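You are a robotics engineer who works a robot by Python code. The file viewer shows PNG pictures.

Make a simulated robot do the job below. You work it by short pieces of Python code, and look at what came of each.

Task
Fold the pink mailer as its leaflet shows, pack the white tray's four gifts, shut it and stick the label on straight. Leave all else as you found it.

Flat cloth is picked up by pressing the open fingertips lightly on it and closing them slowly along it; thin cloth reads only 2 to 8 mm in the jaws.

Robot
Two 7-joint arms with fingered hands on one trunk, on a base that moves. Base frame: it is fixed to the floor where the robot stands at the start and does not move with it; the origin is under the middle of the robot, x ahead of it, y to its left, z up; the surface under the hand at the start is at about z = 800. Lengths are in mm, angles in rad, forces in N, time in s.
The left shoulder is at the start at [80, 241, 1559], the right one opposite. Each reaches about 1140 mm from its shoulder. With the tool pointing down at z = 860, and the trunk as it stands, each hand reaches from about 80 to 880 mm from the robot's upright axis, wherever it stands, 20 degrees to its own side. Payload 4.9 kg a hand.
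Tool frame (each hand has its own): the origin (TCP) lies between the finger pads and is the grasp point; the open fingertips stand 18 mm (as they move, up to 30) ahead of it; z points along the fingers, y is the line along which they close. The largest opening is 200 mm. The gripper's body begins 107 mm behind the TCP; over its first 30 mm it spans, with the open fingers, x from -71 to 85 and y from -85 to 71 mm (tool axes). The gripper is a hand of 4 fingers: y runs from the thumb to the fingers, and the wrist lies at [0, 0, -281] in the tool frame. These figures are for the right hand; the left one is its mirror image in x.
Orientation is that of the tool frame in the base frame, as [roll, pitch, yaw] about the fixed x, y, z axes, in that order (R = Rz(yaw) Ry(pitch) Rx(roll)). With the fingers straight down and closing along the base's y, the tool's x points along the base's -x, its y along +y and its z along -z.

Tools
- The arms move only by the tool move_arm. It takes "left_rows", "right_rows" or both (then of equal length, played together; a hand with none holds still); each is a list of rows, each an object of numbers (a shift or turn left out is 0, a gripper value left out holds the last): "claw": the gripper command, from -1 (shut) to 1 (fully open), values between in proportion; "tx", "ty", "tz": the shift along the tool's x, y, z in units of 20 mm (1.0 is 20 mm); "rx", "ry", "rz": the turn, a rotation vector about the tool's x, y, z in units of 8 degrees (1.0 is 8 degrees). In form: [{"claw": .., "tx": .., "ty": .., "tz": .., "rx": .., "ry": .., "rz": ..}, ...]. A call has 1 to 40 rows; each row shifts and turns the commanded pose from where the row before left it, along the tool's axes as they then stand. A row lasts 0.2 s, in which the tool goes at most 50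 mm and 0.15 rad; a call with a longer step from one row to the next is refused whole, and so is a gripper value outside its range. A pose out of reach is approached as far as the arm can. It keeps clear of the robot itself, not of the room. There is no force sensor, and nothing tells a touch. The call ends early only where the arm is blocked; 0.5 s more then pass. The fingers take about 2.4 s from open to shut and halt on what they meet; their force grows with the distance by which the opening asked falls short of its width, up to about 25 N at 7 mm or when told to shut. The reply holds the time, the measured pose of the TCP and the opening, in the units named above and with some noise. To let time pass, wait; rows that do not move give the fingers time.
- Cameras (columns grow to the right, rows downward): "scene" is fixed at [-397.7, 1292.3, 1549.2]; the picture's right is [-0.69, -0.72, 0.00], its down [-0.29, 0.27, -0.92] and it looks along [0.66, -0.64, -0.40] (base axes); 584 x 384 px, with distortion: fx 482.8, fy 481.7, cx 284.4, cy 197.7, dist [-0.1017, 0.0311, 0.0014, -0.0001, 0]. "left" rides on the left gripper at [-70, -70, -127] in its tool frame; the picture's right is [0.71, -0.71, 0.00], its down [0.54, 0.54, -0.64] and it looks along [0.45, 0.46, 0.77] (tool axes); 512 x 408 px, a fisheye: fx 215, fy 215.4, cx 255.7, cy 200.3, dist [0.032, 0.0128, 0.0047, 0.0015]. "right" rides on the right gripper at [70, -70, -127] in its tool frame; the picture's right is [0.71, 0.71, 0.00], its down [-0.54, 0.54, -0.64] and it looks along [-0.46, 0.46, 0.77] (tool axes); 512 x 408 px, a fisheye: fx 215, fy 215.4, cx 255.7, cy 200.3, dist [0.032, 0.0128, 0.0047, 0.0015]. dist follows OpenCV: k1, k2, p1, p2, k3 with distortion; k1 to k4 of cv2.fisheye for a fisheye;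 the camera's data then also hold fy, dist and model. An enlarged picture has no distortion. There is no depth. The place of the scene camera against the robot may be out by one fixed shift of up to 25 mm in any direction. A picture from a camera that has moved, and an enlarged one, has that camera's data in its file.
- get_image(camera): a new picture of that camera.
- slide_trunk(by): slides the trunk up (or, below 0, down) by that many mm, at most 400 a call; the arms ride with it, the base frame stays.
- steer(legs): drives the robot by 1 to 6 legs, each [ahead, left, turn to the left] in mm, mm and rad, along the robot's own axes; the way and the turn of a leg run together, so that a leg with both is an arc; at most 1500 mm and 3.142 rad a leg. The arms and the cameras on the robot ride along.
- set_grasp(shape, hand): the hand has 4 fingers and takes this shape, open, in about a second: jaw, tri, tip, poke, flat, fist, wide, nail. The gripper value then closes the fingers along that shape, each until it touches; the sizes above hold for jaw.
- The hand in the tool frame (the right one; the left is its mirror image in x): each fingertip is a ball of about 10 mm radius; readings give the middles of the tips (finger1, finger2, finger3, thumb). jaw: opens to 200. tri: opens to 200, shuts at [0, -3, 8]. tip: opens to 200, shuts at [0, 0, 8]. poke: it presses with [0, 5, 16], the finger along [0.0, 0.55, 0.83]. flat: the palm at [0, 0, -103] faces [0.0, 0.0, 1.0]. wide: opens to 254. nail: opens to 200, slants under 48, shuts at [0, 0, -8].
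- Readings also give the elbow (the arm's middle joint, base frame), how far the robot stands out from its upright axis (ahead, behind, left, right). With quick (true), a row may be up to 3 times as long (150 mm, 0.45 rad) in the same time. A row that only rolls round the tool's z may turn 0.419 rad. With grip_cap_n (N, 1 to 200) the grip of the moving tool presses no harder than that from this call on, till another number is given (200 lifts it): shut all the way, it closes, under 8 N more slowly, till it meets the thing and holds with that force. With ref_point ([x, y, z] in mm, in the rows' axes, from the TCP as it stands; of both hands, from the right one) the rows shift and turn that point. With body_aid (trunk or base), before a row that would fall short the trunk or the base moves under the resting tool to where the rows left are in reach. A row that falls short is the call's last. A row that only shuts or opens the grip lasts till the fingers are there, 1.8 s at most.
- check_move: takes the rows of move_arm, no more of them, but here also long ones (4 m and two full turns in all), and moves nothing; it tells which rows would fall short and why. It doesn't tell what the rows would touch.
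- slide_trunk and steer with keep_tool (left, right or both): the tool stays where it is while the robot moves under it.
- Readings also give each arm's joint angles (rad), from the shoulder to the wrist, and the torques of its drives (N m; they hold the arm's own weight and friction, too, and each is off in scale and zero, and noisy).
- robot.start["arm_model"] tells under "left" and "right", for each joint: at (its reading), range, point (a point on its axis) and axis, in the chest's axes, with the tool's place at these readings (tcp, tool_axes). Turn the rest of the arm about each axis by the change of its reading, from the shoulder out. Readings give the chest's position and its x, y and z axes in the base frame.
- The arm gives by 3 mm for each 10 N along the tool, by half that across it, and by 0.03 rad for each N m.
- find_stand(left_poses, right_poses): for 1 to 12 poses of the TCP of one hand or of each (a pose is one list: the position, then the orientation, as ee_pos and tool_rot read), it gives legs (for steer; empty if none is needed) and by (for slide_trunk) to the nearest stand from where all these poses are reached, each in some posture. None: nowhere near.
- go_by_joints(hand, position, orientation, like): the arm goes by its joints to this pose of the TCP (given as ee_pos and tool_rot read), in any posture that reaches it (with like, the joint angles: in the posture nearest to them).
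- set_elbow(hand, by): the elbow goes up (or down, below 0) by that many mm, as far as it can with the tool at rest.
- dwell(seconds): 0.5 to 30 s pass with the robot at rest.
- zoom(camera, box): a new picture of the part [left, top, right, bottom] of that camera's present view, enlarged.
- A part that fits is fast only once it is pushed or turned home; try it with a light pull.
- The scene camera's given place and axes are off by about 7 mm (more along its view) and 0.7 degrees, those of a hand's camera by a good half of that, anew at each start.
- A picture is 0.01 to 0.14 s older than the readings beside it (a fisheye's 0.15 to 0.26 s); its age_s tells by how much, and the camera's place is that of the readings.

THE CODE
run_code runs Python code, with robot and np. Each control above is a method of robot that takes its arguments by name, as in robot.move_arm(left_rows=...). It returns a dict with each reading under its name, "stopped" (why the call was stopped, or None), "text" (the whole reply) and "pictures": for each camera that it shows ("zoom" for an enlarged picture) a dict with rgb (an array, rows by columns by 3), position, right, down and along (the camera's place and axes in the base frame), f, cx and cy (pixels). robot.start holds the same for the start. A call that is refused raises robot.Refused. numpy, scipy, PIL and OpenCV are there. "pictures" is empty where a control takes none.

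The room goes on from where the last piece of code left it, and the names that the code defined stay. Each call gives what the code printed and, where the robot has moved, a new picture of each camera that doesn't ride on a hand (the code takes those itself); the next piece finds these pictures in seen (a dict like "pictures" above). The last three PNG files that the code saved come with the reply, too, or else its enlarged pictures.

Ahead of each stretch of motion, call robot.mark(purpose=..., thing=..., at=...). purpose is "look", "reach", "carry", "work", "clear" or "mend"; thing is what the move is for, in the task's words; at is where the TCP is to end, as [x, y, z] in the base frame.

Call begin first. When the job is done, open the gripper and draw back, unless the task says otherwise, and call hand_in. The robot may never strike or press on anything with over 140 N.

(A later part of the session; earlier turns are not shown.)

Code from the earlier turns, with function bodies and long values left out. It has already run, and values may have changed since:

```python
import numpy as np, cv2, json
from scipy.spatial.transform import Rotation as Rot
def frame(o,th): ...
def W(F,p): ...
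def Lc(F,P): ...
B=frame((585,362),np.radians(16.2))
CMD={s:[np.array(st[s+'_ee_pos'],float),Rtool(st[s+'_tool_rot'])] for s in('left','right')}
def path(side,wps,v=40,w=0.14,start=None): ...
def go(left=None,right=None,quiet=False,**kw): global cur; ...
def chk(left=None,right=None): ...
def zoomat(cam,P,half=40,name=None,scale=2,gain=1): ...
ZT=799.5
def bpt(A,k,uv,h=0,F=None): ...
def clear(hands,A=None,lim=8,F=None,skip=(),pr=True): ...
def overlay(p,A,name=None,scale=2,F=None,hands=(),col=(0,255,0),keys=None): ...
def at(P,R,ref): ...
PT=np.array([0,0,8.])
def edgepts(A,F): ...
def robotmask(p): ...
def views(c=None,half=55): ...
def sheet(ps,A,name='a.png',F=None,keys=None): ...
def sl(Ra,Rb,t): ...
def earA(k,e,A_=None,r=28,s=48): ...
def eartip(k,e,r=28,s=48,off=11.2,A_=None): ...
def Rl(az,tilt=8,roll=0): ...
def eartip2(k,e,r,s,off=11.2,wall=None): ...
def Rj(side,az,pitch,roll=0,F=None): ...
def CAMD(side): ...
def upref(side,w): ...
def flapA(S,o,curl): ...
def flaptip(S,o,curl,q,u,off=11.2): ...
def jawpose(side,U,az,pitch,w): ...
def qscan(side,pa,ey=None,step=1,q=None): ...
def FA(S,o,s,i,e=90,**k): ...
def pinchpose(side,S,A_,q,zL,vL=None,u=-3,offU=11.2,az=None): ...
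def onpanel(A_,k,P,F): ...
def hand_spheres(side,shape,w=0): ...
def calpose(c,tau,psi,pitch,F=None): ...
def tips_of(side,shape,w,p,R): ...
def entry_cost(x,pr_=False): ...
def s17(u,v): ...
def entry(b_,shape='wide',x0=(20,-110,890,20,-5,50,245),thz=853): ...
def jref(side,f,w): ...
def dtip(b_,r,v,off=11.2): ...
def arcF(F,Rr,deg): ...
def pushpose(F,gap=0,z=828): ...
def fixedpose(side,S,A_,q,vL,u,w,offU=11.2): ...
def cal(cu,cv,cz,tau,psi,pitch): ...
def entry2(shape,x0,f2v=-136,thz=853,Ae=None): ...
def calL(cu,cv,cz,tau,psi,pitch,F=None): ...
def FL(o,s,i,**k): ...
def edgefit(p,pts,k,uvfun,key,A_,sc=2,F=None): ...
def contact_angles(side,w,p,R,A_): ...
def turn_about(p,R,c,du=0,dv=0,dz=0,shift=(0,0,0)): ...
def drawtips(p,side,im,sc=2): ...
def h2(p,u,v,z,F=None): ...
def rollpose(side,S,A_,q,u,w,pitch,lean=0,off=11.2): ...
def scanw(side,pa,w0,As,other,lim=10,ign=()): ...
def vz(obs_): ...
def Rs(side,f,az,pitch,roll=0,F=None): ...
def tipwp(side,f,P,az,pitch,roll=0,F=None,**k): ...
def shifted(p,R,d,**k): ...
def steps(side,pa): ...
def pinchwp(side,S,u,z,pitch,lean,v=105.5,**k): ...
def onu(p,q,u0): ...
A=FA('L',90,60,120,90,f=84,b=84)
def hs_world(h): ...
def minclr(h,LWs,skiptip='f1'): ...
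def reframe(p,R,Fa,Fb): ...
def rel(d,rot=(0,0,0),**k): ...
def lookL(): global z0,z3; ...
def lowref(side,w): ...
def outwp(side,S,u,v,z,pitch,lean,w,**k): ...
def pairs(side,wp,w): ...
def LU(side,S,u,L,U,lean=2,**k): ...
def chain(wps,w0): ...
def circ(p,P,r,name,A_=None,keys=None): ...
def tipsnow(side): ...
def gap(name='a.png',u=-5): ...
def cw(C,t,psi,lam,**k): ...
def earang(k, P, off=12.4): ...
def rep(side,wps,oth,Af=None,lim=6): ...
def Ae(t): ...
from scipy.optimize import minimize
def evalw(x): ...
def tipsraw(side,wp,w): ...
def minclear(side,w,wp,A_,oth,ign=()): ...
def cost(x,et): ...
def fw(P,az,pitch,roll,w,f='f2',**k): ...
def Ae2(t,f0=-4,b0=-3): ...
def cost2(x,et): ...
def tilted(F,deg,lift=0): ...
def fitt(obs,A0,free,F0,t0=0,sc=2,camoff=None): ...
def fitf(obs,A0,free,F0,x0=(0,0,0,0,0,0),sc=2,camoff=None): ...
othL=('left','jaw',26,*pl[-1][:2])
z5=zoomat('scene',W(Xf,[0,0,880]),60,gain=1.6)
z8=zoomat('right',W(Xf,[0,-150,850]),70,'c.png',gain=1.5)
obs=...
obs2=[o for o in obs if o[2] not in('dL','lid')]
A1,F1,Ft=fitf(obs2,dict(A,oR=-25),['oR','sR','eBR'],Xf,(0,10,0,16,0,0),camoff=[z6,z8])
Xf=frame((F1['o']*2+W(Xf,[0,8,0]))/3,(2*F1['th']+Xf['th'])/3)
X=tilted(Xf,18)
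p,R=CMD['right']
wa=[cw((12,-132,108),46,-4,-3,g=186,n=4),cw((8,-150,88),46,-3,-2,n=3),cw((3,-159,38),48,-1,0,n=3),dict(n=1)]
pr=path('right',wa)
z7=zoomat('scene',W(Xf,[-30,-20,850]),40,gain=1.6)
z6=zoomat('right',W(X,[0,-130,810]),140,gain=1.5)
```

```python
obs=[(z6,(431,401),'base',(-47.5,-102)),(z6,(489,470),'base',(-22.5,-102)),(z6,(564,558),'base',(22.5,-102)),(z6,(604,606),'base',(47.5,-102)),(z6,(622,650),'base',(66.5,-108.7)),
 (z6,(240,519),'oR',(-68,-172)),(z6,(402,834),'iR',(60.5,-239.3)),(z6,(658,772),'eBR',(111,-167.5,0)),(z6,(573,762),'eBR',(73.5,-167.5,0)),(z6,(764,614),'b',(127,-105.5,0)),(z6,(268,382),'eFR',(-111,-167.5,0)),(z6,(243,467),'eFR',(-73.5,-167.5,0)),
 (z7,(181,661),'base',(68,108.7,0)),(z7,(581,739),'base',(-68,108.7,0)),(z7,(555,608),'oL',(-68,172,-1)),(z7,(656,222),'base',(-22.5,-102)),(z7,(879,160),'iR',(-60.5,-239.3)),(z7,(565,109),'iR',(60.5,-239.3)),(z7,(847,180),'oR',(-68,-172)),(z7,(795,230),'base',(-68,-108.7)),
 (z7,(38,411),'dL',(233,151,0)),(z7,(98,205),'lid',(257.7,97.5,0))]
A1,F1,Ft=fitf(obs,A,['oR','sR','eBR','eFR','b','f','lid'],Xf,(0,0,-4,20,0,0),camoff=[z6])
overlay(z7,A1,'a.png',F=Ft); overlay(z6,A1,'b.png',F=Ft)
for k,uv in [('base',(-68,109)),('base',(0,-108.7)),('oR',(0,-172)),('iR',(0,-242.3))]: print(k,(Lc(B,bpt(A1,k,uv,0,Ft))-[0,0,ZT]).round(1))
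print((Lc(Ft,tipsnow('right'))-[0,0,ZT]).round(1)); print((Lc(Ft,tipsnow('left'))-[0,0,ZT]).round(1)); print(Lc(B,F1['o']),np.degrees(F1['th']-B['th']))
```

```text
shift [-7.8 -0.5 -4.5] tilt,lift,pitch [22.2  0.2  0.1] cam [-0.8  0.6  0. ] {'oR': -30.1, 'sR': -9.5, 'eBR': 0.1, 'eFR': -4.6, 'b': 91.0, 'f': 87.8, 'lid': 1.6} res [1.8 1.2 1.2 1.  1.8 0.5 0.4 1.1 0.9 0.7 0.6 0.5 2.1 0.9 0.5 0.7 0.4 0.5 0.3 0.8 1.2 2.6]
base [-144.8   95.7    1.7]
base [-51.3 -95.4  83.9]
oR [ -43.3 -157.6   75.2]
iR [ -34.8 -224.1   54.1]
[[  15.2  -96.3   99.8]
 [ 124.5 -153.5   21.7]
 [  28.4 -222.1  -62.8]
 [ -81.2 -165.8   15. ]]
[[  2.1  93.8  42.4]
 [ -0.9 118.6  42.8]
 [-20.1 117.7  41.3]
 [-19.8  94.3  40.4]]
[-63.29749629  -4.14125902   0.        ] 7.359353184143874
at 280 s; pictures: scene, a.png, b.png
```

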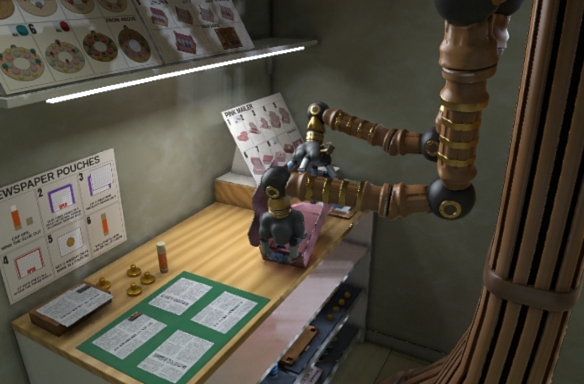

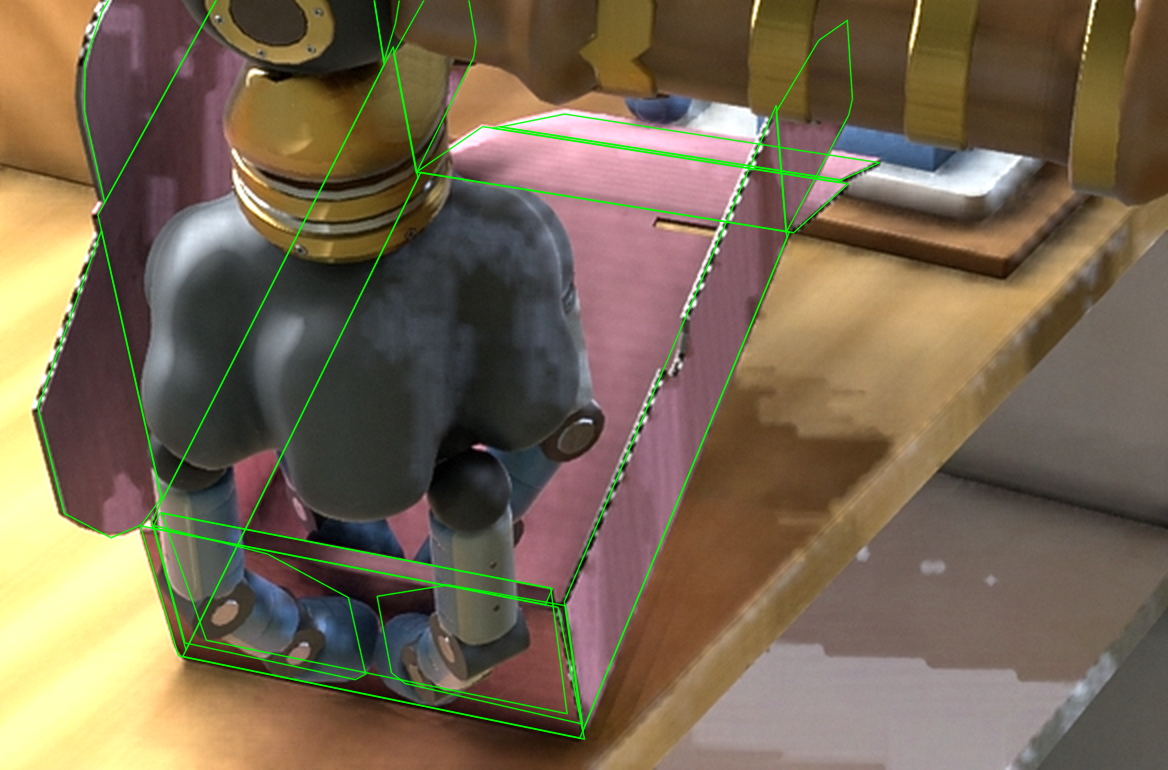

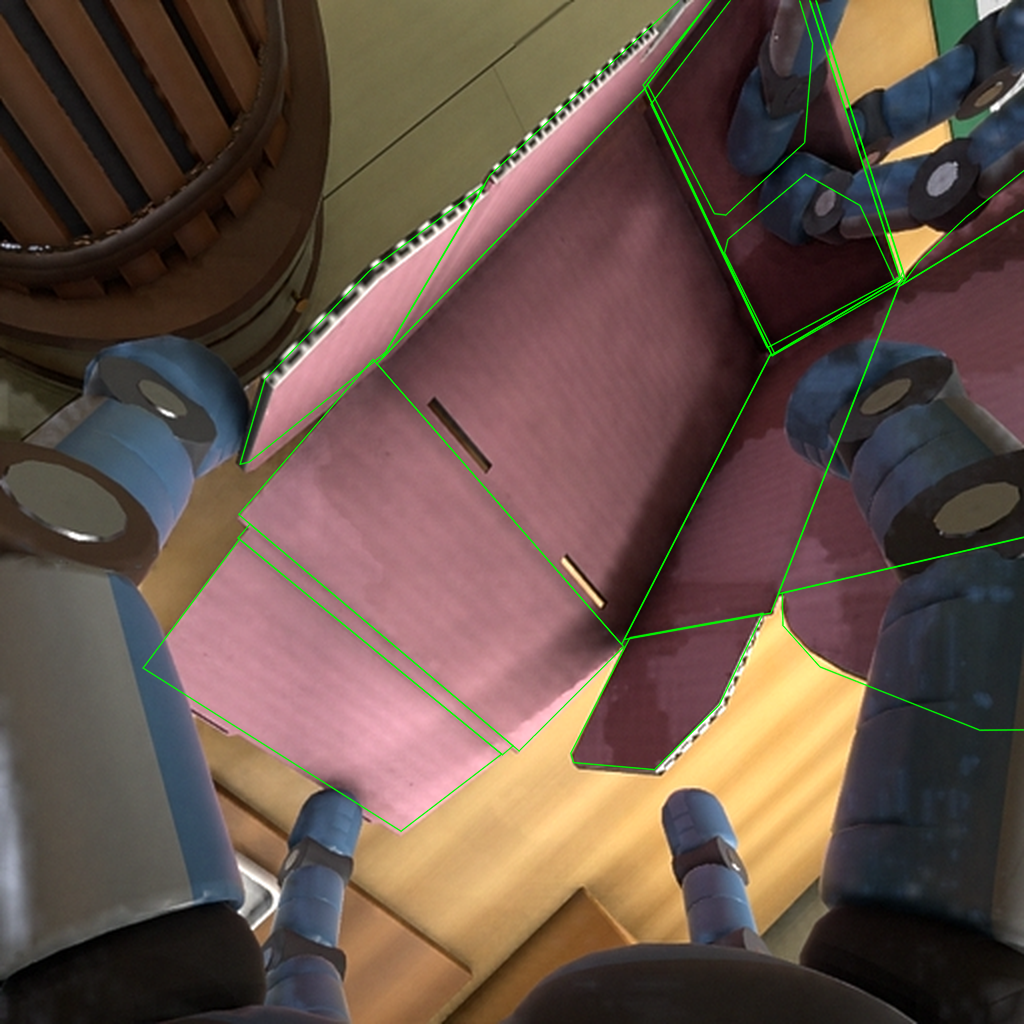

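```python
Xf=F1; X=Ft; A.update(A1); A.update(b=90,f=88.5)
wa=[cw((0,-154,36),54,-1,0,g=168,g0=186,n=3)]
pr=path('right',wa); print(steps('right',pr))
robot.mark(purpose='reach',thing='pink mailer: right ears',at=[float(x) for x in pr[-1][0]])
go(None,pr)
print((Lc(X,tipsnow('right'))-[0,0,ZT]).round(1))
z7=zoomat('scene',W(Xf,[-30,-20,850]),40,gain=1.6); overlay(z7,A,'a.png',F=X)
z6=zoomat('right',W(X,[0,-130,810]),140,gain=1.5); overlay(z6,A,'b.png',F=X)
```

```text
[(9, np.float64(1.6)), (9, np.float64(1.6)), (9, np.float64(1.6))]
t 281.2 stopped: None
left B [-89.3 117.6 845.1] err [ 1.6 -0.1  1.6] [ 0.  -0.8 -0.4] w 26.3 tips [[-17.1, -2.0, 4.6], [-0.6, 15.0, 3.5], [15.1, 2.2, 4.7], [0.1, -16.2, 5.4]] 
    q [1.229, -0.257, -1.03, 1.775, 0.148, -1.592, 0.834] tq [-0.18, -2.09, -1.01, 8.94, -0.17, -0.04, 0.64] elbow [-531.  133. 1123.]
right B [ -45.9 -128.9  940. ] err [ 1.2 -0.8  0.4] [0.3 0.1 0.3] w 147.9 tips [[85.6, 0.2, 8.4], [0.1, 88.1, 8.7], [-86.1, -0.2, 7.2], [-0.6, -86.9, 7.7]] 
    q [-0.065, 0.113, 0.122, 1.702, 0.564, -1.868, -0.023] tq [0.58, 18.12, 1.34, 14.92, 0.46, -0.29, 0.14] elbow [-444. -253. 1119.]
[[   0.9 -100.3  108.9]
 [  92.4 -154.9   36.1]
 [   0.3 -207.1  -38.4]
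 [ -90.3 -153.3   35.2]]
at 282 s; pictures: scene, a.png, b.png
```

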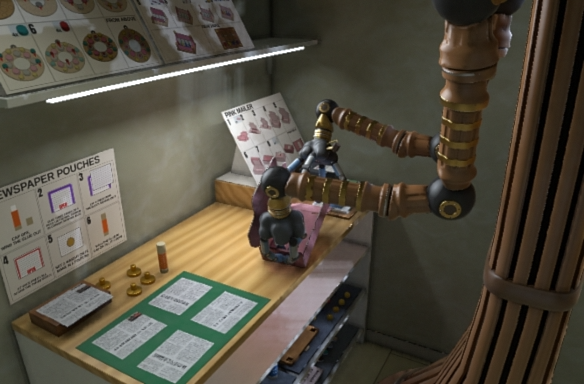

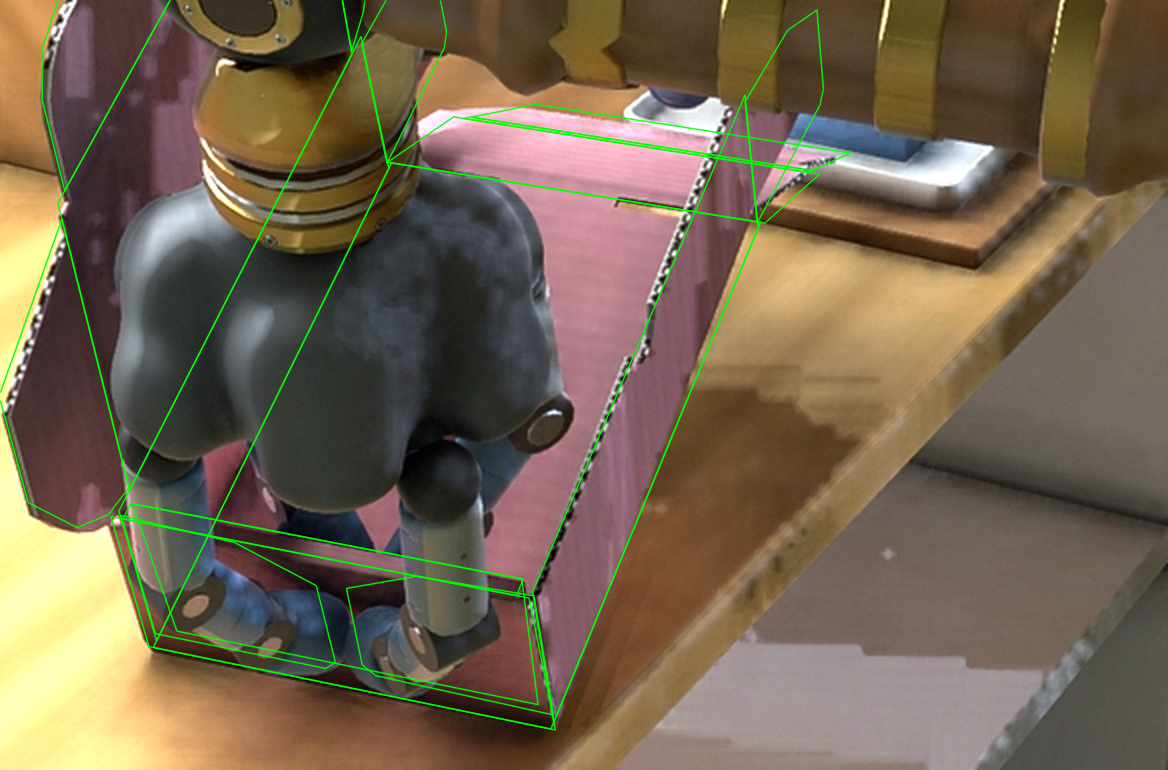

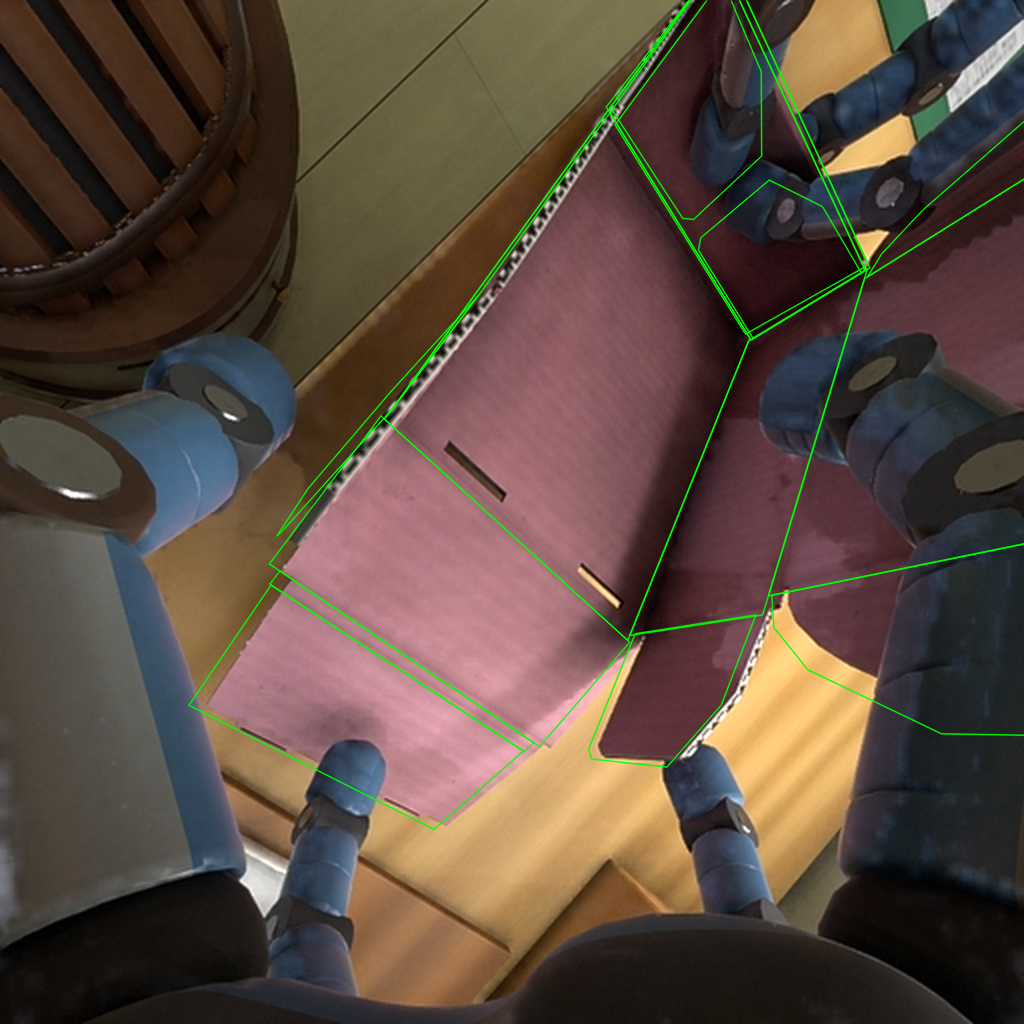

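```python
def yawF(F,deg,c=(0,109.85)):
    cc=W(F,[c[0],c[1],0]); Q=Rot.from_euler('z',deg,degrees=True).as_matrix(); return frame(Q@(F['o']-cc)+cc,F['th']+np.radians(deg))
Xf=yawF(Xf,0.9); X=tilted(Xf,22.7); A.update(oR=-31,sR=-12)
wa=chain([cw((0,-155,36),55,-2,0,g=130,n=3),cw((1,-151,38),54,-3,-2,g=88,n=3),cw((2,-141,41),52,-5,-5,g=58,n=3)],168)+[dict(n=1)]
pr=path('right',wa); print(steps('right',pr))
robot.mark(purpose='work',thing='pink mailer: fold both right ears in',at=[float(x) for x in pr[-1][0]])
go(None,pr)
z7=zoomat('scene',W(Xf,[-30,-20,850]),40,gain=1.6); overlay(z7,dict(A,eFR=58,eBR=50),'a.png',F=X)
print((Lc(X,tipsnow('right'))-[0,0,ZT]).round(1))
z6=zoomat('right',W(X,[0,-130,810]),140,gain=1.5); overlay(z6,dict(A,eFR=58,eBR=50),'b.png',F=X)
```

```text
[(1, np.float64(0.2)), (1, np.float64(0.2)), (1, np.float64(0.2)), (2, np.float64(0.8)), (2, np.float64(0.8)), (2, np.float64(0.8)), (4, np.float64(1.4)), (4, np.float64(1.4)), (4, np.float64(1.4)), (0, np.float64(0.0))]
t 284.1 stopped: None
left B [-89.1 117.5 845.5] err [ 1.9 -0.2  2. ] [ 0.1 -0.9 -0.1] w 27.1 tips [[-15.2, -0.2, 3.3], [3.3, 15.0, 4.1], [15.6, 0.3, 5.0], [0.2, -17.4, 3.6]] 
    q [1.229, -0.262, -1.025, 1.777, 0.145, -1.585, 0.834] tq [-2.14, -4.82, -2.22, 9.27, 0.45, -0.54, 0.47] elbow [-531.  129. 1122.]
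right B [ -43.5 -114.2  941.8] err [ 0.5 -2.   0.7] [0.1 0.  0.8] w 49.6 tips [[10.0, -0.5, -3.5], [-0.4, 15.2, -0.3], [-13.3, 3.7, -0.5], [0.4, -28.9, 2.8]] 
    q [-0.096, 0.126, 0.103, 1.709, 0.522, -1.866, 0.108] tq [-1.43, 17.7, -0.71, 13.36, 1.05, 0.19, 0.38] elbow [-436. -247. 1121.]
[[   4.  -138.4   56.1]
 [  19.8 -147.9   43.4]
 [   5.  -155.6   33.7]
 [ -27.  -142.5   45.6]]
at 284 s; pictures: scene, a.png, b.png
```

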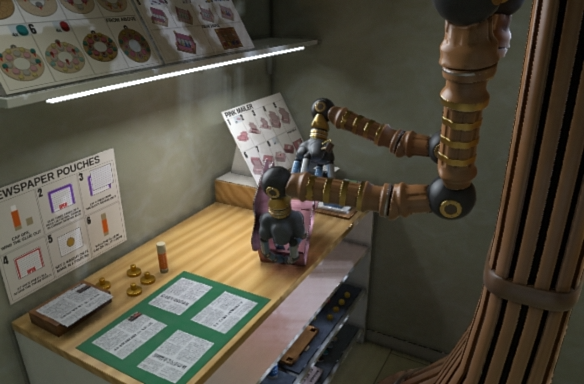

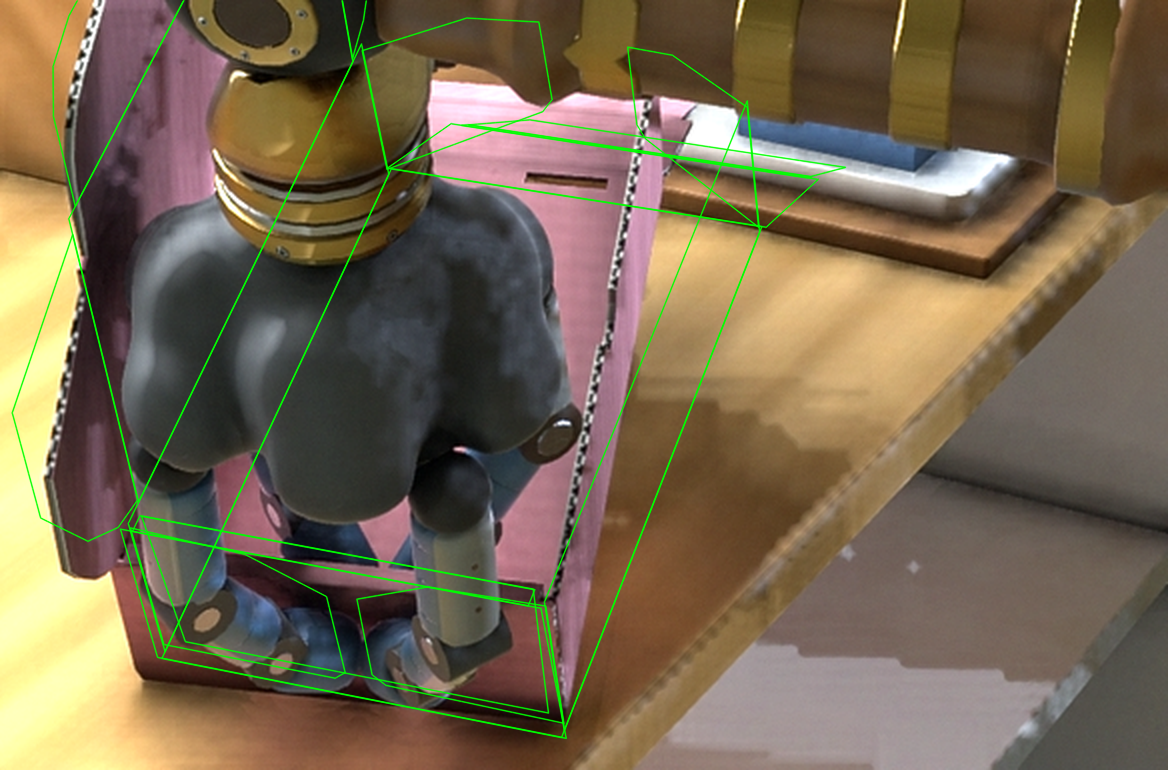

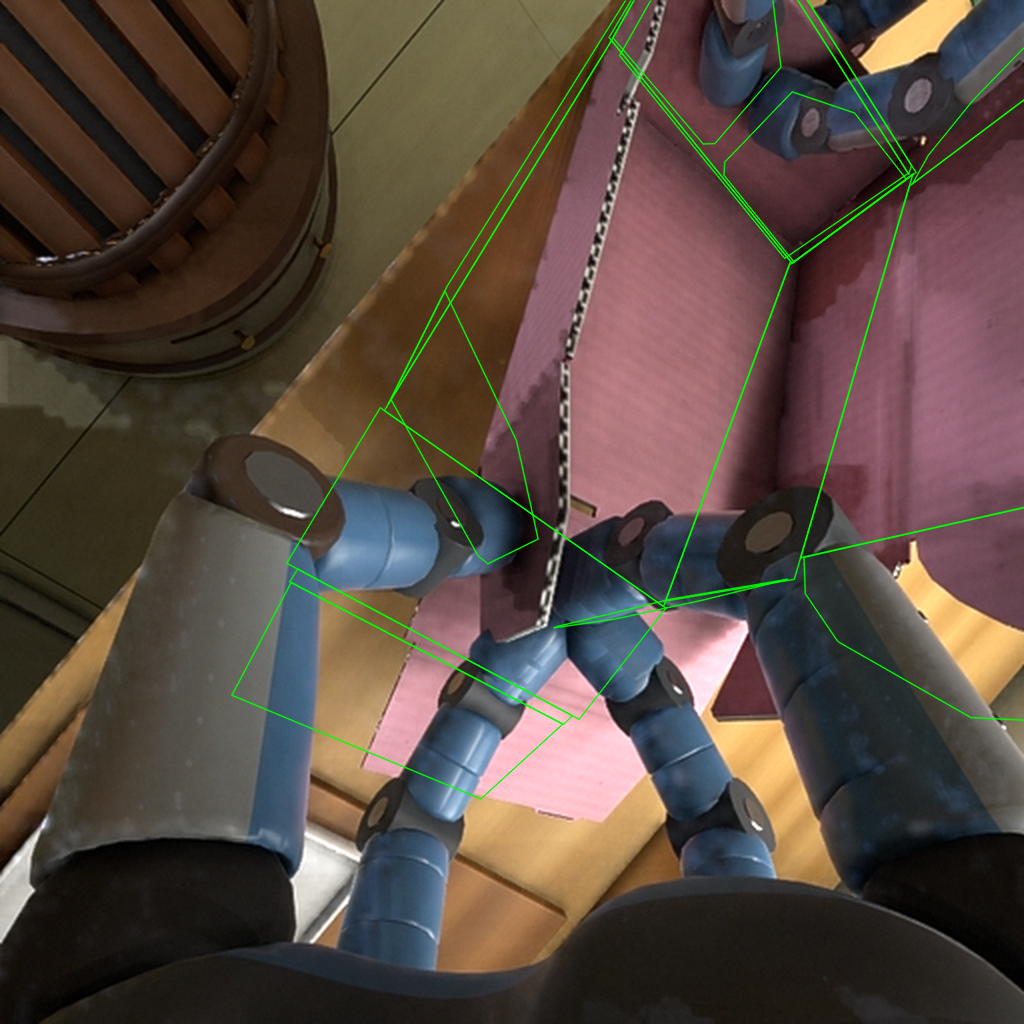

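```python
print((Lc(X,tipsnow('right'))-[0,0,ZT]).round(1))
z7=zoomat('scene',W(Xf,[-10,-20,850]),40,'a.png',gain=1.6)
z6=zoomat('right',W(X,[20,-110,810]),150,'b.png',gain=1.5)
```

```text
[[   4.  -138.4   56.1]
 [  19.8 -147.9   43.4]
 [   5.  -155.6   33.7]
 [ -27.  -142.5   45.6]]
at 284 s; pictures: scene, a.png, b.png
```

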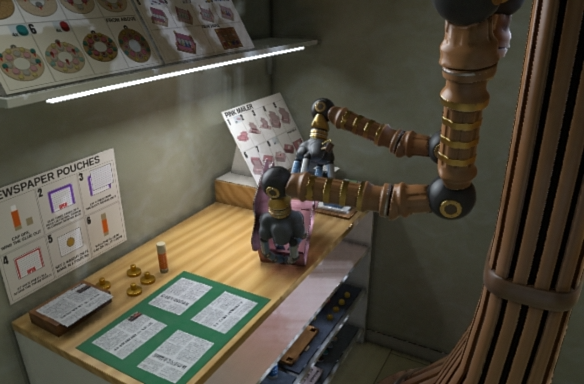

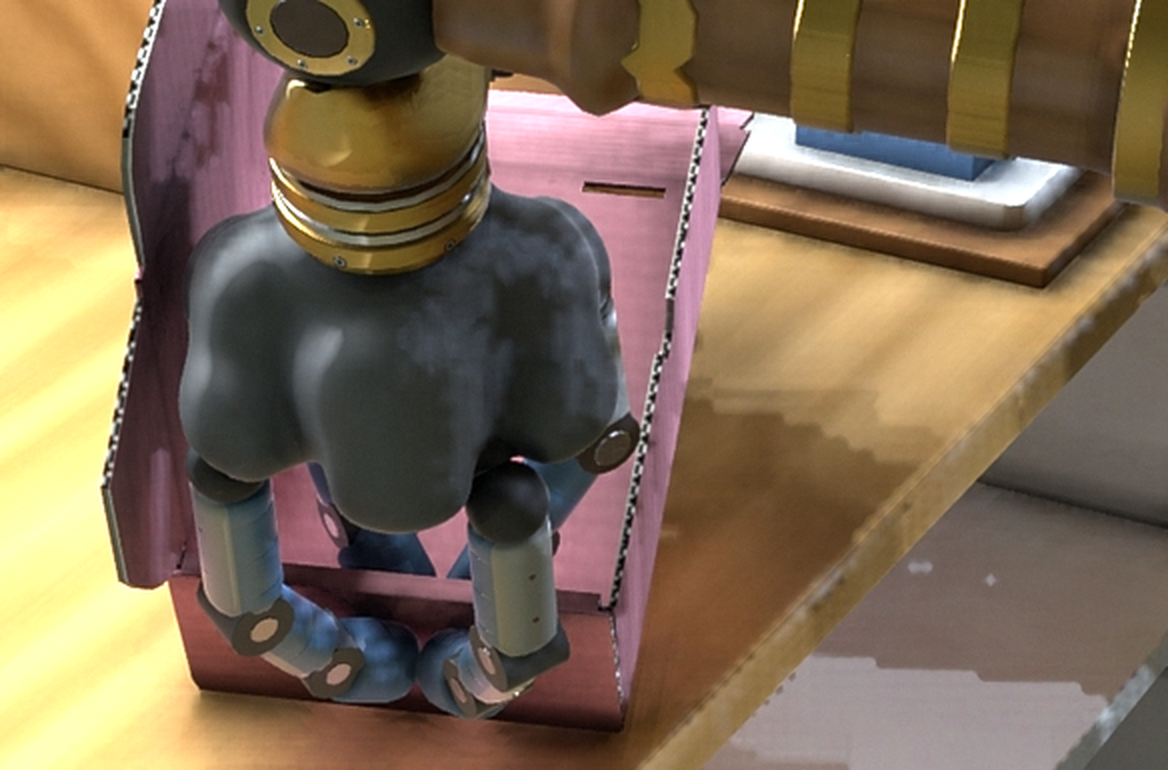

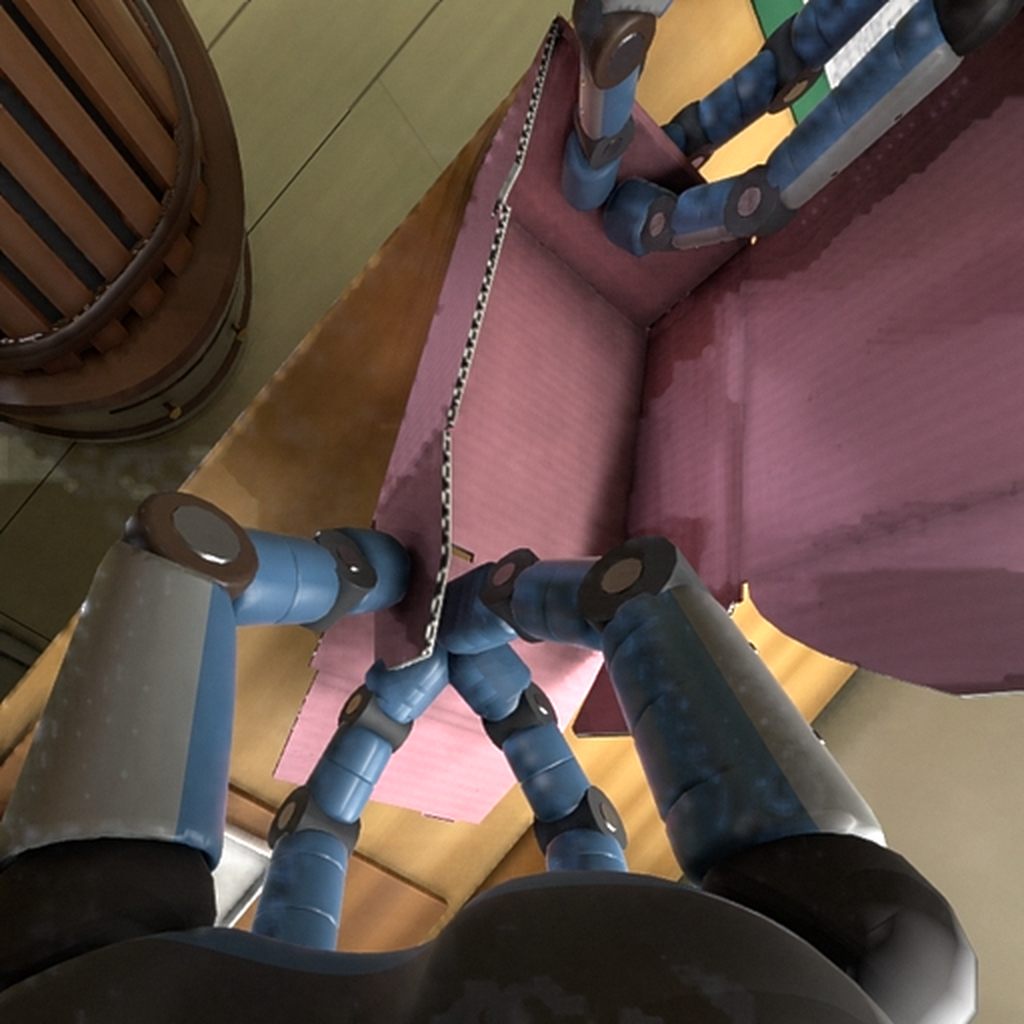

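```python
obs=[(z7,(199,689),'base',(68,108.7,0)),(z7,(622,728),'base',(-68,108.7,0)),(z7,(170,574),'oL',(68,172,-1)),(z7,(614,612),'oL',(-68,172,-1)),(z7,(584,187),'base',(-22.5,-102)),(z7,(664,192),'base',(-47.5,-102)),(z7,(722,186),'base',(-68,-108.7)),
 (z7,(106,487),'dL',(233,151,0)),(z7,(138,270),'lid',(257.7,97.5,0)),(z6,(647,330),'base',(65.3,101.2)),(z6,(274,776),'iR',(-60.5,-239.3)),(z6,(480,822),'iR',(60.5,-239.3)),(z6,(310,665),'oR',(-68,-172)),(z6,(450,424),'f',(-129.5,-106,0)),(z6,(578,735),'eBR',(73.5,-167.5,0)),(z6,(735,606),'b',(127,-105.5,0)),(z6,(428,656),'eFR',(-111,-167.5,0))]
A1,F1,Ft=fitf(obs,A,['oR','sR','eBR','eFR','b','f','lid'],Xf,(20,0,11,24,0,0),camoff=[z6])
overlay(z7,A1,'a.png',F=Ft); overlay(z6,A1,'b.png',F=Ft)
for k,uv in [('base',(-68,109)),('base',(0,-108.7)),('oR',(0,-172)),('iR',(0,-242.3))]: print(k,(Lc(B,bpt(A1,k,uv,0,Ft))-[0,0,ZT]).round(1))
print((Lc(Ft,tipsnow('right'))-[0,0,ZT]).round(1)); print((Lc(Ft,tipsnow('left'))-[0,0,ZT]).round(1)); print(Lc(B,F1['o']),np.degrees(F1['th']-B['th']))
```

```text
shift [19.6  3.6 10. ] tilt,lift,pitch [26.   0.6  0.3] cam [ 0.6 -0.9  1.7] {'oR': -30.1, 'sR': -14.9, 'eBR': 19.2, 'eFR': 16.4, 'b': 87.7, 'f': 89.0, 'lid': 6.0} res [0.8 1.9 0.7 0.3 0.8 1.6 1.1 1.3 2.3 1.3 0.4 0.9 0.5 1.  0.2 0.5 0.6]
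base [-141.5   85.3    2.3]
base [-15.4 -79.1  97.5]
oR [   4.4 -139.1   93. ]
iR [  25.  -202.3   70.2]
[[ -33.5 -140.3   41.2]
 [ -20.4 -151.4   27. ]
 [ -36.8 -156.1   17.9]
 [ -65.4 -138.9   32.9]]
[[  1.8  93.2  41.8]
 [  1.6 116.2  42. ]
 [-17.8 116.7  41. ]
 [-20.9  92.8  39.3]]
[-42.70779227   2.4875369    0.        ] 18.211417863355386
at 284 s; pictures: scene, a.png, b.png
```

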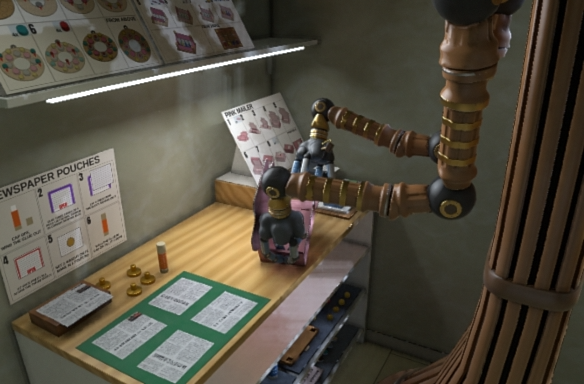

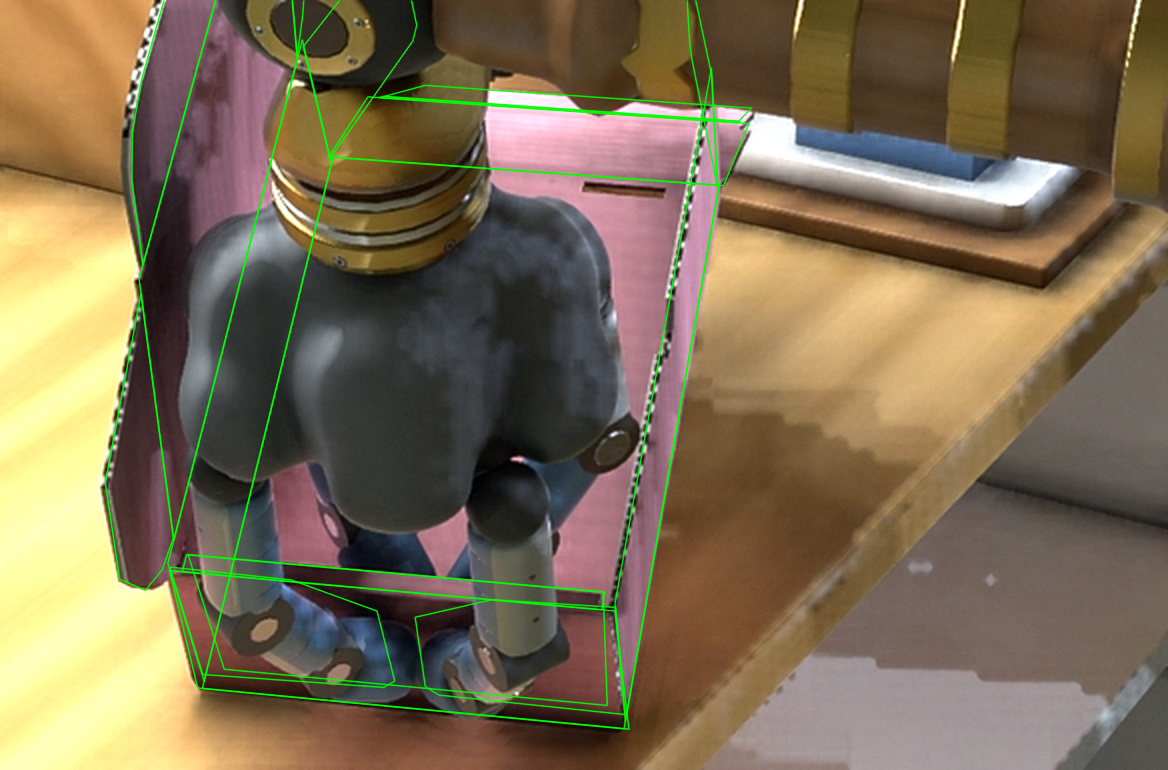

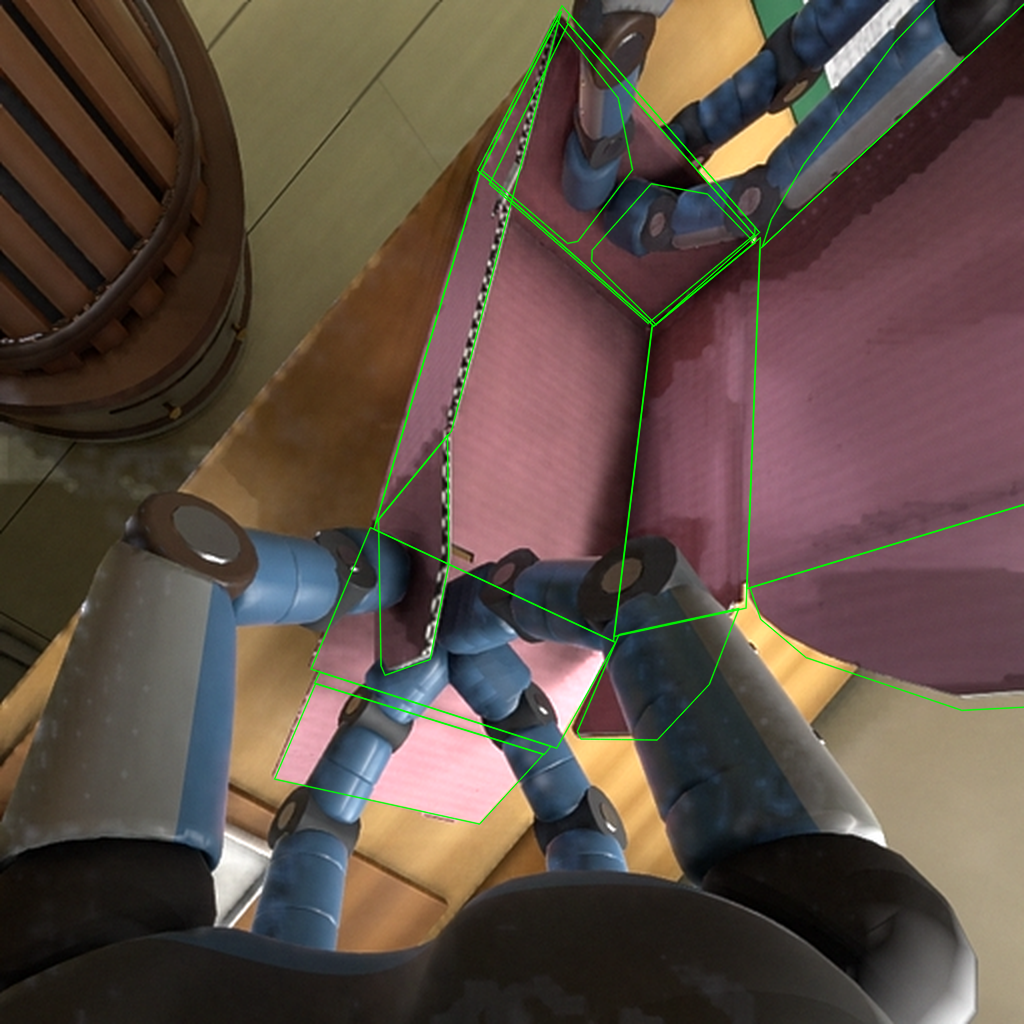

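```python
Xf=F1; Xt=Ft; A.update(A1); A.update(lid=2,b=89,f=89,eBR=19,eFR=2); At=dict(A); A.update(oR=0,sR=0,iR=0); X=Xf
def inwp(side,S,u,v,z,pitch,lean,w,F=None,**k):
    sg=1 if S=='L' else -1; F=F or X
    R=Rot.from_rotvec(F['R']@np.array([0,1.,0])*np.radians(-lean)).as_matrix()@Rj(side,-90*sg,pitch,0,F)
    return dict(p=at(W(F,[u,sg*v,ZT+z]),R,upref(side,w)),R=R,ref=upref(side,w),**k)
wl=inwp('left','L',-12,102,76.9,88,0.5,64); othL=('left','jaw',64,wl['p'],wl['R']); print(pairs('left',wl,64))
def cost3(y,et,w):
    x=np.r_[y,w]; wp=fw(x[:3],x[3],x[4],x[5],x[6]); t=tipsraw('right',wp,x[6]); eF,sF=earang('eFR',t['f3']); eB,sB=earang('eBR',t['f2'])
    c=minclear('right',x[6],wp,dict(A,eFR=eF,eBR=eB),othL,ign=(('f3','eFR'),('f2','eBR')))
    return (np.minimum(c-2,0)**2).sum()+0.08*((eF-et)**2+(eB-et)**2)+sum(max(0,t[k][2]-46)**2+max(0,16-t[k][2])**2 for k,s_ in(('f3',sF),('f2',sB)))+0.003*(x[3]-90)**2+0.001*x[5]**2
for w in (86,100):
    x0=np.array([40,-85,40,88,26,-10.])
    r=minimize(cost3,x0,args=(154,w),method='Nelder-Mead',options=dict(maxfev=600,xatol=.3,fatol=.02,initial_simplex=np.vstack([x0,x0+np.diag([4,6,4,5,8,8])])))
    print(r.x.round(1),round(r.fun,1)); x=r.x; rep('right',[fw(x[:3],*x[3:],w)],othL,Ae2,lim=10)
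```

```text
{'f1': [17.7, 102.0, 77.2], 'f2': [17.7, 161.4, 75.1], 'f3': [-41.7, 161.4, 74.6], 'th': [-41.7, 102.0, 76.6]}
[ 37.1 -74.7  46.   88.2  24.5  -5.5] 0.1
86 {'f1': [30.9, -43.5, 113.9], 'f2': [37.1, -74.7, 46.0], 'f3': [-37.5, -75.3, 39.4], 'th': [-43.8, -44.1, 107.3]} {'eFR': 153, 'eBR': 153} 
     [(1.8, 'r:f3.tip', 'eFR'), (1.9, 'r:f2.tip', 'eBR'), (3.2, 'r:f1.prox', 'lid'), (4.6, 'r:f2.mid', 'b'), (4.7, 'r:f3.mid', 'f'), (6.6, 'r:f1.prox', 'dR')]
[ 41.3 -82.2  44.4  89.5  27.1  -6.3] 0.0
100 {'f1': [32.4, -43.7, 119.5], 'f2': [41.3, -82.2, 44.4], 'f3': [-43.1, -85.7, 36.1], 'th': [-52.0, -47.2, 111.2]} {'eFR': 154, 'eBR': 154} 
     [(1.8, 'r:f3.tip', 'eFR'), (1.9, 'r:f2.tip', 'eBR'), (3.1, 'r:f1.prox', 'lid'), (3.9, 'r:f2.mid', 'b'), (5.0, 'r:f3.mid', 'f'), (6.3, 'r:f1.prox', 'dR')]
at 284 s; pictures: none, as the robot has not moved
```

```python
def Ae3(t):
    eF,sF=earang('eFR',t['f3']); eB,sB=earang('eBR',t['f2'])
    return dict(A,eFR=max(2,eF),eBR=max(19,eB) if sB<66 else 19)
S0=fw((-96,-160,34),70,28,-6,100,f='f3')
stroke=[fw((-68,-161,33),69,26,-7,100,f='f3',n=2),fw((-42,-157,31),68,24,-9,100,f='f3',n=2),fw((-21,-153,29),69,22,-11,100,f='f3',n=2),
  fw((57,-163,46),80,23,-11,100,n=2),fw((49,-143,46),87,25,-10,100,n=2),fw((42,-120,45),89,26,-8,100,n=2),fw((41.3,-98,44.4),89.5,27,-6.5,100,n=2),fw((41.3,-80,44.4),89.5,27,-6.3,100,n=2)]
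rep('right',[S0]+stroke,othL,Ae3,lim=10)
```

```text
100 {'f1': [-10.1, -144.7, 116.3], 'f2': [-15.3, -184.9, 41.8], 'f3': [-96.0, -160.0, 34.0], 'th': [-90.8, -119.7, 108.5]} {} 
     []
100 {'f1': [15.8, -148.8, 118.0], 'f2': [12.3, -186.9, 42.3], 'f3': [-68.0, -161.0, 33.0], 'th': [-64.4, -122.8, 108.7]} {'eFR': 11} 
     [(0.7, 'r:f3.tip', 'eFR')]
100 {'f1': [38.2, -146.8, 119.7], 'f2': [37.7, -183.4, 43.1], 'f3': [-42.0, -157.0, 31.0], 'th': [-41.5, -120.4, 107.6]} {'eFR': 38} 
     [(0.8, 'r:f3.tip', 'eFR')]
100 {'f1': [55.0, -142.3, 121.2], 'f2': [58.9, -177.2, 44.0], 'f3': [-21.0, -153.0, 29.0], 'th': [-24.9, -118.1, 106.2]} {'eFR': 55} 
     [(1.3, 'r:f3.tip', 'eFR'), (2.6, 'r:f1.dist', 'dR'), (6.5, 'r:f2.tip', 'eBR')]
100 {'f1': [46.7, -128.1, 122.7], 'f2': [57.0, -163.0, 46.0], 'f3': [-26.1, -154.8, 31.1], 'th': [-36.4, -119.9, 107.8]} {'eFR': 51, 'eBR': 22} 
     [(0.5, 'r:f2.tip', 'eBR'), (0.9, 'r:f3.tip', 'eFR'), (5.7, 'r:f1.mid', 'dR')]
100 {'f1': [36.1, -107.0, 121.7], 'f2': [49.0, -143.0, 46.0], 'f3': [-34.8, -144.8, 32.6], 'th': [-47.6, -108.8, 108.4]} {'eFR': 53, 'eBR': 42} 
     [(0.7, 'r:f2.tip', 'eBR'), (0.9, 'r:f3.tip', 'eFR'), (5.6, 'r:f1.prox', 'dR')]
100 {'f1': [30.8, -83.0, 120.5], 'f2': [42.0, -120.0, 45.0], 'f3': [-42.1, -123.7, 34.4], 'th': [-53.3, -86.7, 109.9]} {'eFR': 77, 'eBR': 85} 
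     [(1.1, 'r:f3.tip', 'eFR'), (1.2, 'r:f2.tip', 'eBR'), (7.2, 'r:f1.prox', 'dR')]
100 {'f1': [32.0, -59.6, 119.5], 'f2': [41.3, -98.0, 44.4], 'f3': [-43.0, -101.6, 35.8], 'th': [-52.3, -63.3, 111.0]} {'eFR': 131, 'eBR': 135} 
     [(1.6, 'r:f3.tip', 'eFR'), (1.8, 'r:f2.tip', 'eBR'), (3.9, 'r:f1.prox', 'dR'), (4.4, 'r:f1.prox', 'lid'), (9.6, 'r:f2.dist', 'b')]
100 {'f1': [32.3, -41.6, 119.5], 'f2': [41.3, -80.0, 44.4], 'f3': [-43.1, -83.5, 36.1], 'th': [-52.1, -45.1, 111.3]} {'eFR': 156, 'eBR': 156} 
     [(1.8, 'r:f3.tip', 'eFR'), (1.9, 'r:f2.tip', 'eBR'), (3.2, 'r:f1.prox', 'lid'), (3.2, 'r:f2.mid', 'b'), (4.5, 'r:f3.mid', 'f'), (7.0, 'r:f1.prox', 'dR')]
at 284 s; pictures: none, as the robot has not moved
```

```python
X=Xf
p,R=CMD['left']; c0=Lc(Xf,p+R@PT)-[0,0,ZT]; print(c0)
p2,R2=CMD['right']; c1=Lc(Xf,p2+R2@PT)-[0,0,ZT]; print(c1)
sh=W(B,[10,0,0])-W(B,[0,0,0])
Xn=frame(Xf['o']+sh,Xf['th']-np.radians(1.5)); Xn=frame(Xn['o']+(W(Xf,[0,105,0])+sh-W(Xn,[0,105,0])),Xn['th'])
wl=[dict(n=6),dict(p=p+sh,n=2)]
X=Xn; wl.append(pinchwp('left','L',c0[0],c0[2]+2,88,1,v=c0[1]-14,n=5))
pl=path('left',wl); print(steps('left',pl))
wr=[dict(g=100,n=4),dict(p=p2-R2[:,2]*55+Xf['R']@[-8,-10,0],n=3),fw((-100,-200,75),72,30,-12,100,f='f3',n=6)]
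pr=path('right',wr); print(steps('right',pr)); chk(pl,pr)
for i,(a,b_) in enumerate(zip(pl,pr)):
    T_=26 if i<8 else 26-(i-7)*3.8
    X=tilted(Xf if i<6 else Xn,T_); o=clear([('right','jaw',min(100,40+17*i),b_[0],b_[1]),('left','jaw',26,a[0],a[1])],dict(At,eFR=16 if i<3 else 2),lim=6,pr=False)
    print(i,[x for x in o if not (x[1].startswith('l:') and x[2] in('iL','oL','sL','eFL','eBL'))][:5])
X=Xn
```

```text
[ -9.81135887 121.69483405  36.49862926]
[ -36.23853161 -104.67450351  134.62859238]
[(0, np.float64(0.0)), (0, np.float64(0.0)), (0, np.float64(0.0)), (0, np.float64(0.0)), (0, np.float64(0.0)), (0, np.float64(0.0)), (5, np.float64(0.0)), (5, np.float64(0.0)), (3, np.float64(3.8)), (3, np.float64(3.8)), (3, np.float64(3.8)), (3, np.float64(3.8)), (3, np.float64(3.8))]
[(0, np.float64(0.0)), (0, np.float64(0.0)), (0, np.float64(0.0)), (0, np.float64(0.0)), (21, np.float64(0.0)), (21, np.float64(0.0)), (21, np.float64(0.0)), (14, np.float64(7.5)), (14, np.float64(7.5)), (14, np.float64(7.5)), (14, np.float64(7.5)), (14, np.float64(7.5)), (14, np.float64(7.5))]
every row is in reach
left fingertips at the last pose, as now bent (base frame): [[500.0, 436.0, 844.0], [486.0, 455.0, 842.0], [470.0, 444.0, 840.0], [482.0, 423.0, 841.0]]
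right fingertips at the last pose, as now bent (base frame): [[609.0, 166.0, 931.0], [618.0, 158.0, 913.0], [601.0, 151.0, 909.0], [576.0, 162.0, 934.0]]
0 [(-5.9, 'r:f3.dist', 'eFR'), (-0.6, 'l:palm', 'lid'), (0.5, 'l:palm', 'dL'), (5.5, 'l:palm', 't')]
1 [(-1.8, 'r:f3.tip', 'eFR'), (-0.6, 'l:palm', 'lid'), (0.5, 'l:palm', 'dL'), (5.5, 'l:palm', 't')]
2 [(-0.6, 'l:palm', 'lid'), (0.5, 'l:palm', 'dL'), (5.2, 'r:f3.tip', 'eFR'), (5.5, 'l:palm', 't')]
3 [(-0.6, 'l:palm', 'lid'), (0.5, 'l:palm', 'dL'), (4.0, 'r:f3.tip', 'oR'), (4.0, 'r:f3.tip', 'sR'), (5.5, 'l:palm', 't')]
4 [(-0.6, 'l:palm', 'lid'), (0.5, 'l:palm', 'dL'), (5.5, 'l:palm', 't')]
5 [(-0.6, 'l:palm', 'lid'), (0.5, 'l:palm', 'dL'), (5.5, 'l:palm', 't')]
6 [(4.3, 'l:th.mid', 'f'), (5.9, 'l:palm', 'lid')]
7 [(1.1, 'l:palm', 'lid'), (1.8, 'l:palm', 'dL')]
8 [(1.3, 'l:palm', 'lid'), (2.0, 'l:palm', 'dL')]
9 [(1.5, 'l:palm', 'lid'), (2.2, 'l:palm', 'dL')]
10 [(1.6, 'l:palm', 'lid'), (2.3, 'l:palm', 'dL')]
11 [(1.7, 'l:palm', 'lid'), (2.4, 'l:palm', 'dL')]
12 [(1.7, 'l:palm', 'lid'), (2.5, 'l:palm', 'dL')]
at 284 s; pictures: scene
```

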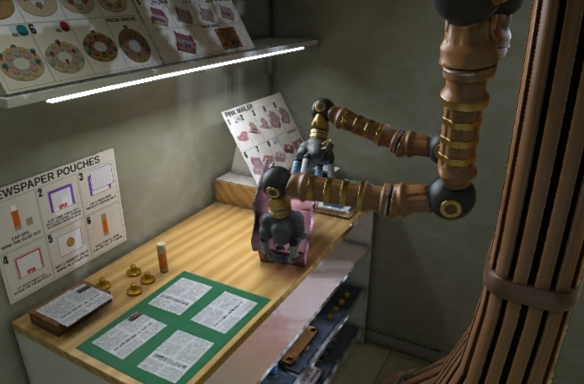

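```python
robot.mark(purpose='mend',thing='pink mailer: lay it flat again for a firmer hold',at=[float(x) for x in pl[-1][0]])
go(pl,pr); Xf=Xn; X=tilted(Xf,7); A.update(oR=-15,sR=-8,iR=0,eFR=2,eBR=19)
print((Lc(X,tipsnow('right'))-[0,0,ZT]).round(1))
z7=zoomat('scene',W(Xf,[-10,-20,840]),40,gain=1.6); overlay(z7,A,'a.png',F=X)
z6=zoomat('right',W(X,[0,-110,810]),130,gain=1.5); overlay(z6,A,'b.png',F=X)
```

```text
t 287.9 stopped: None
left B [-74.  101.4 847.3] err [ 2.  -0.9  1.3] [ 0.6 -0.7 -0.1] w 27.7 tips [[-16.4, -0.7, 3.1], [2.1, 14.8, 3.4], [15.4, 1.1, 3.6], [-0.5, -16.2, 4.2]] 
    q [1.117, 0.082, -1.461, 1.703, 0.087, -1.665, 1.431] tq [-1.15, 1.12, 2.86, 7.99, 0.06, 0.45, 0.41] elbow [-479.  249. 1112.]
right B [ -38.2 -200.6  921.6] err [ 2.3  0.5 -0.5] [ 0.1 -0.1  0.1] w 99.3 tips [[59.2, 0.4, 8.5], [0.5, 57.9, 8.2], [-59.6, 0.0, 7.5], [-0.5, -60.5, 8.2]] 
    q [0.082, 0.173, 0.351, 1.36, 0.941, -1.894, 0.316] tq [0.36, 18.64, 0.37, 13.82, 0.96, -0.52, 0.23] elbow [-422. -276. 1124.]
[[ -21.9 -190.   124.9]
 [ -17.4 -225.7   50. ]
 [ -98.3 -207.4   37.1]
 [-102.8 -171.8  113. ]]
at 288 s; pictures: scene, a.png, b.png
```

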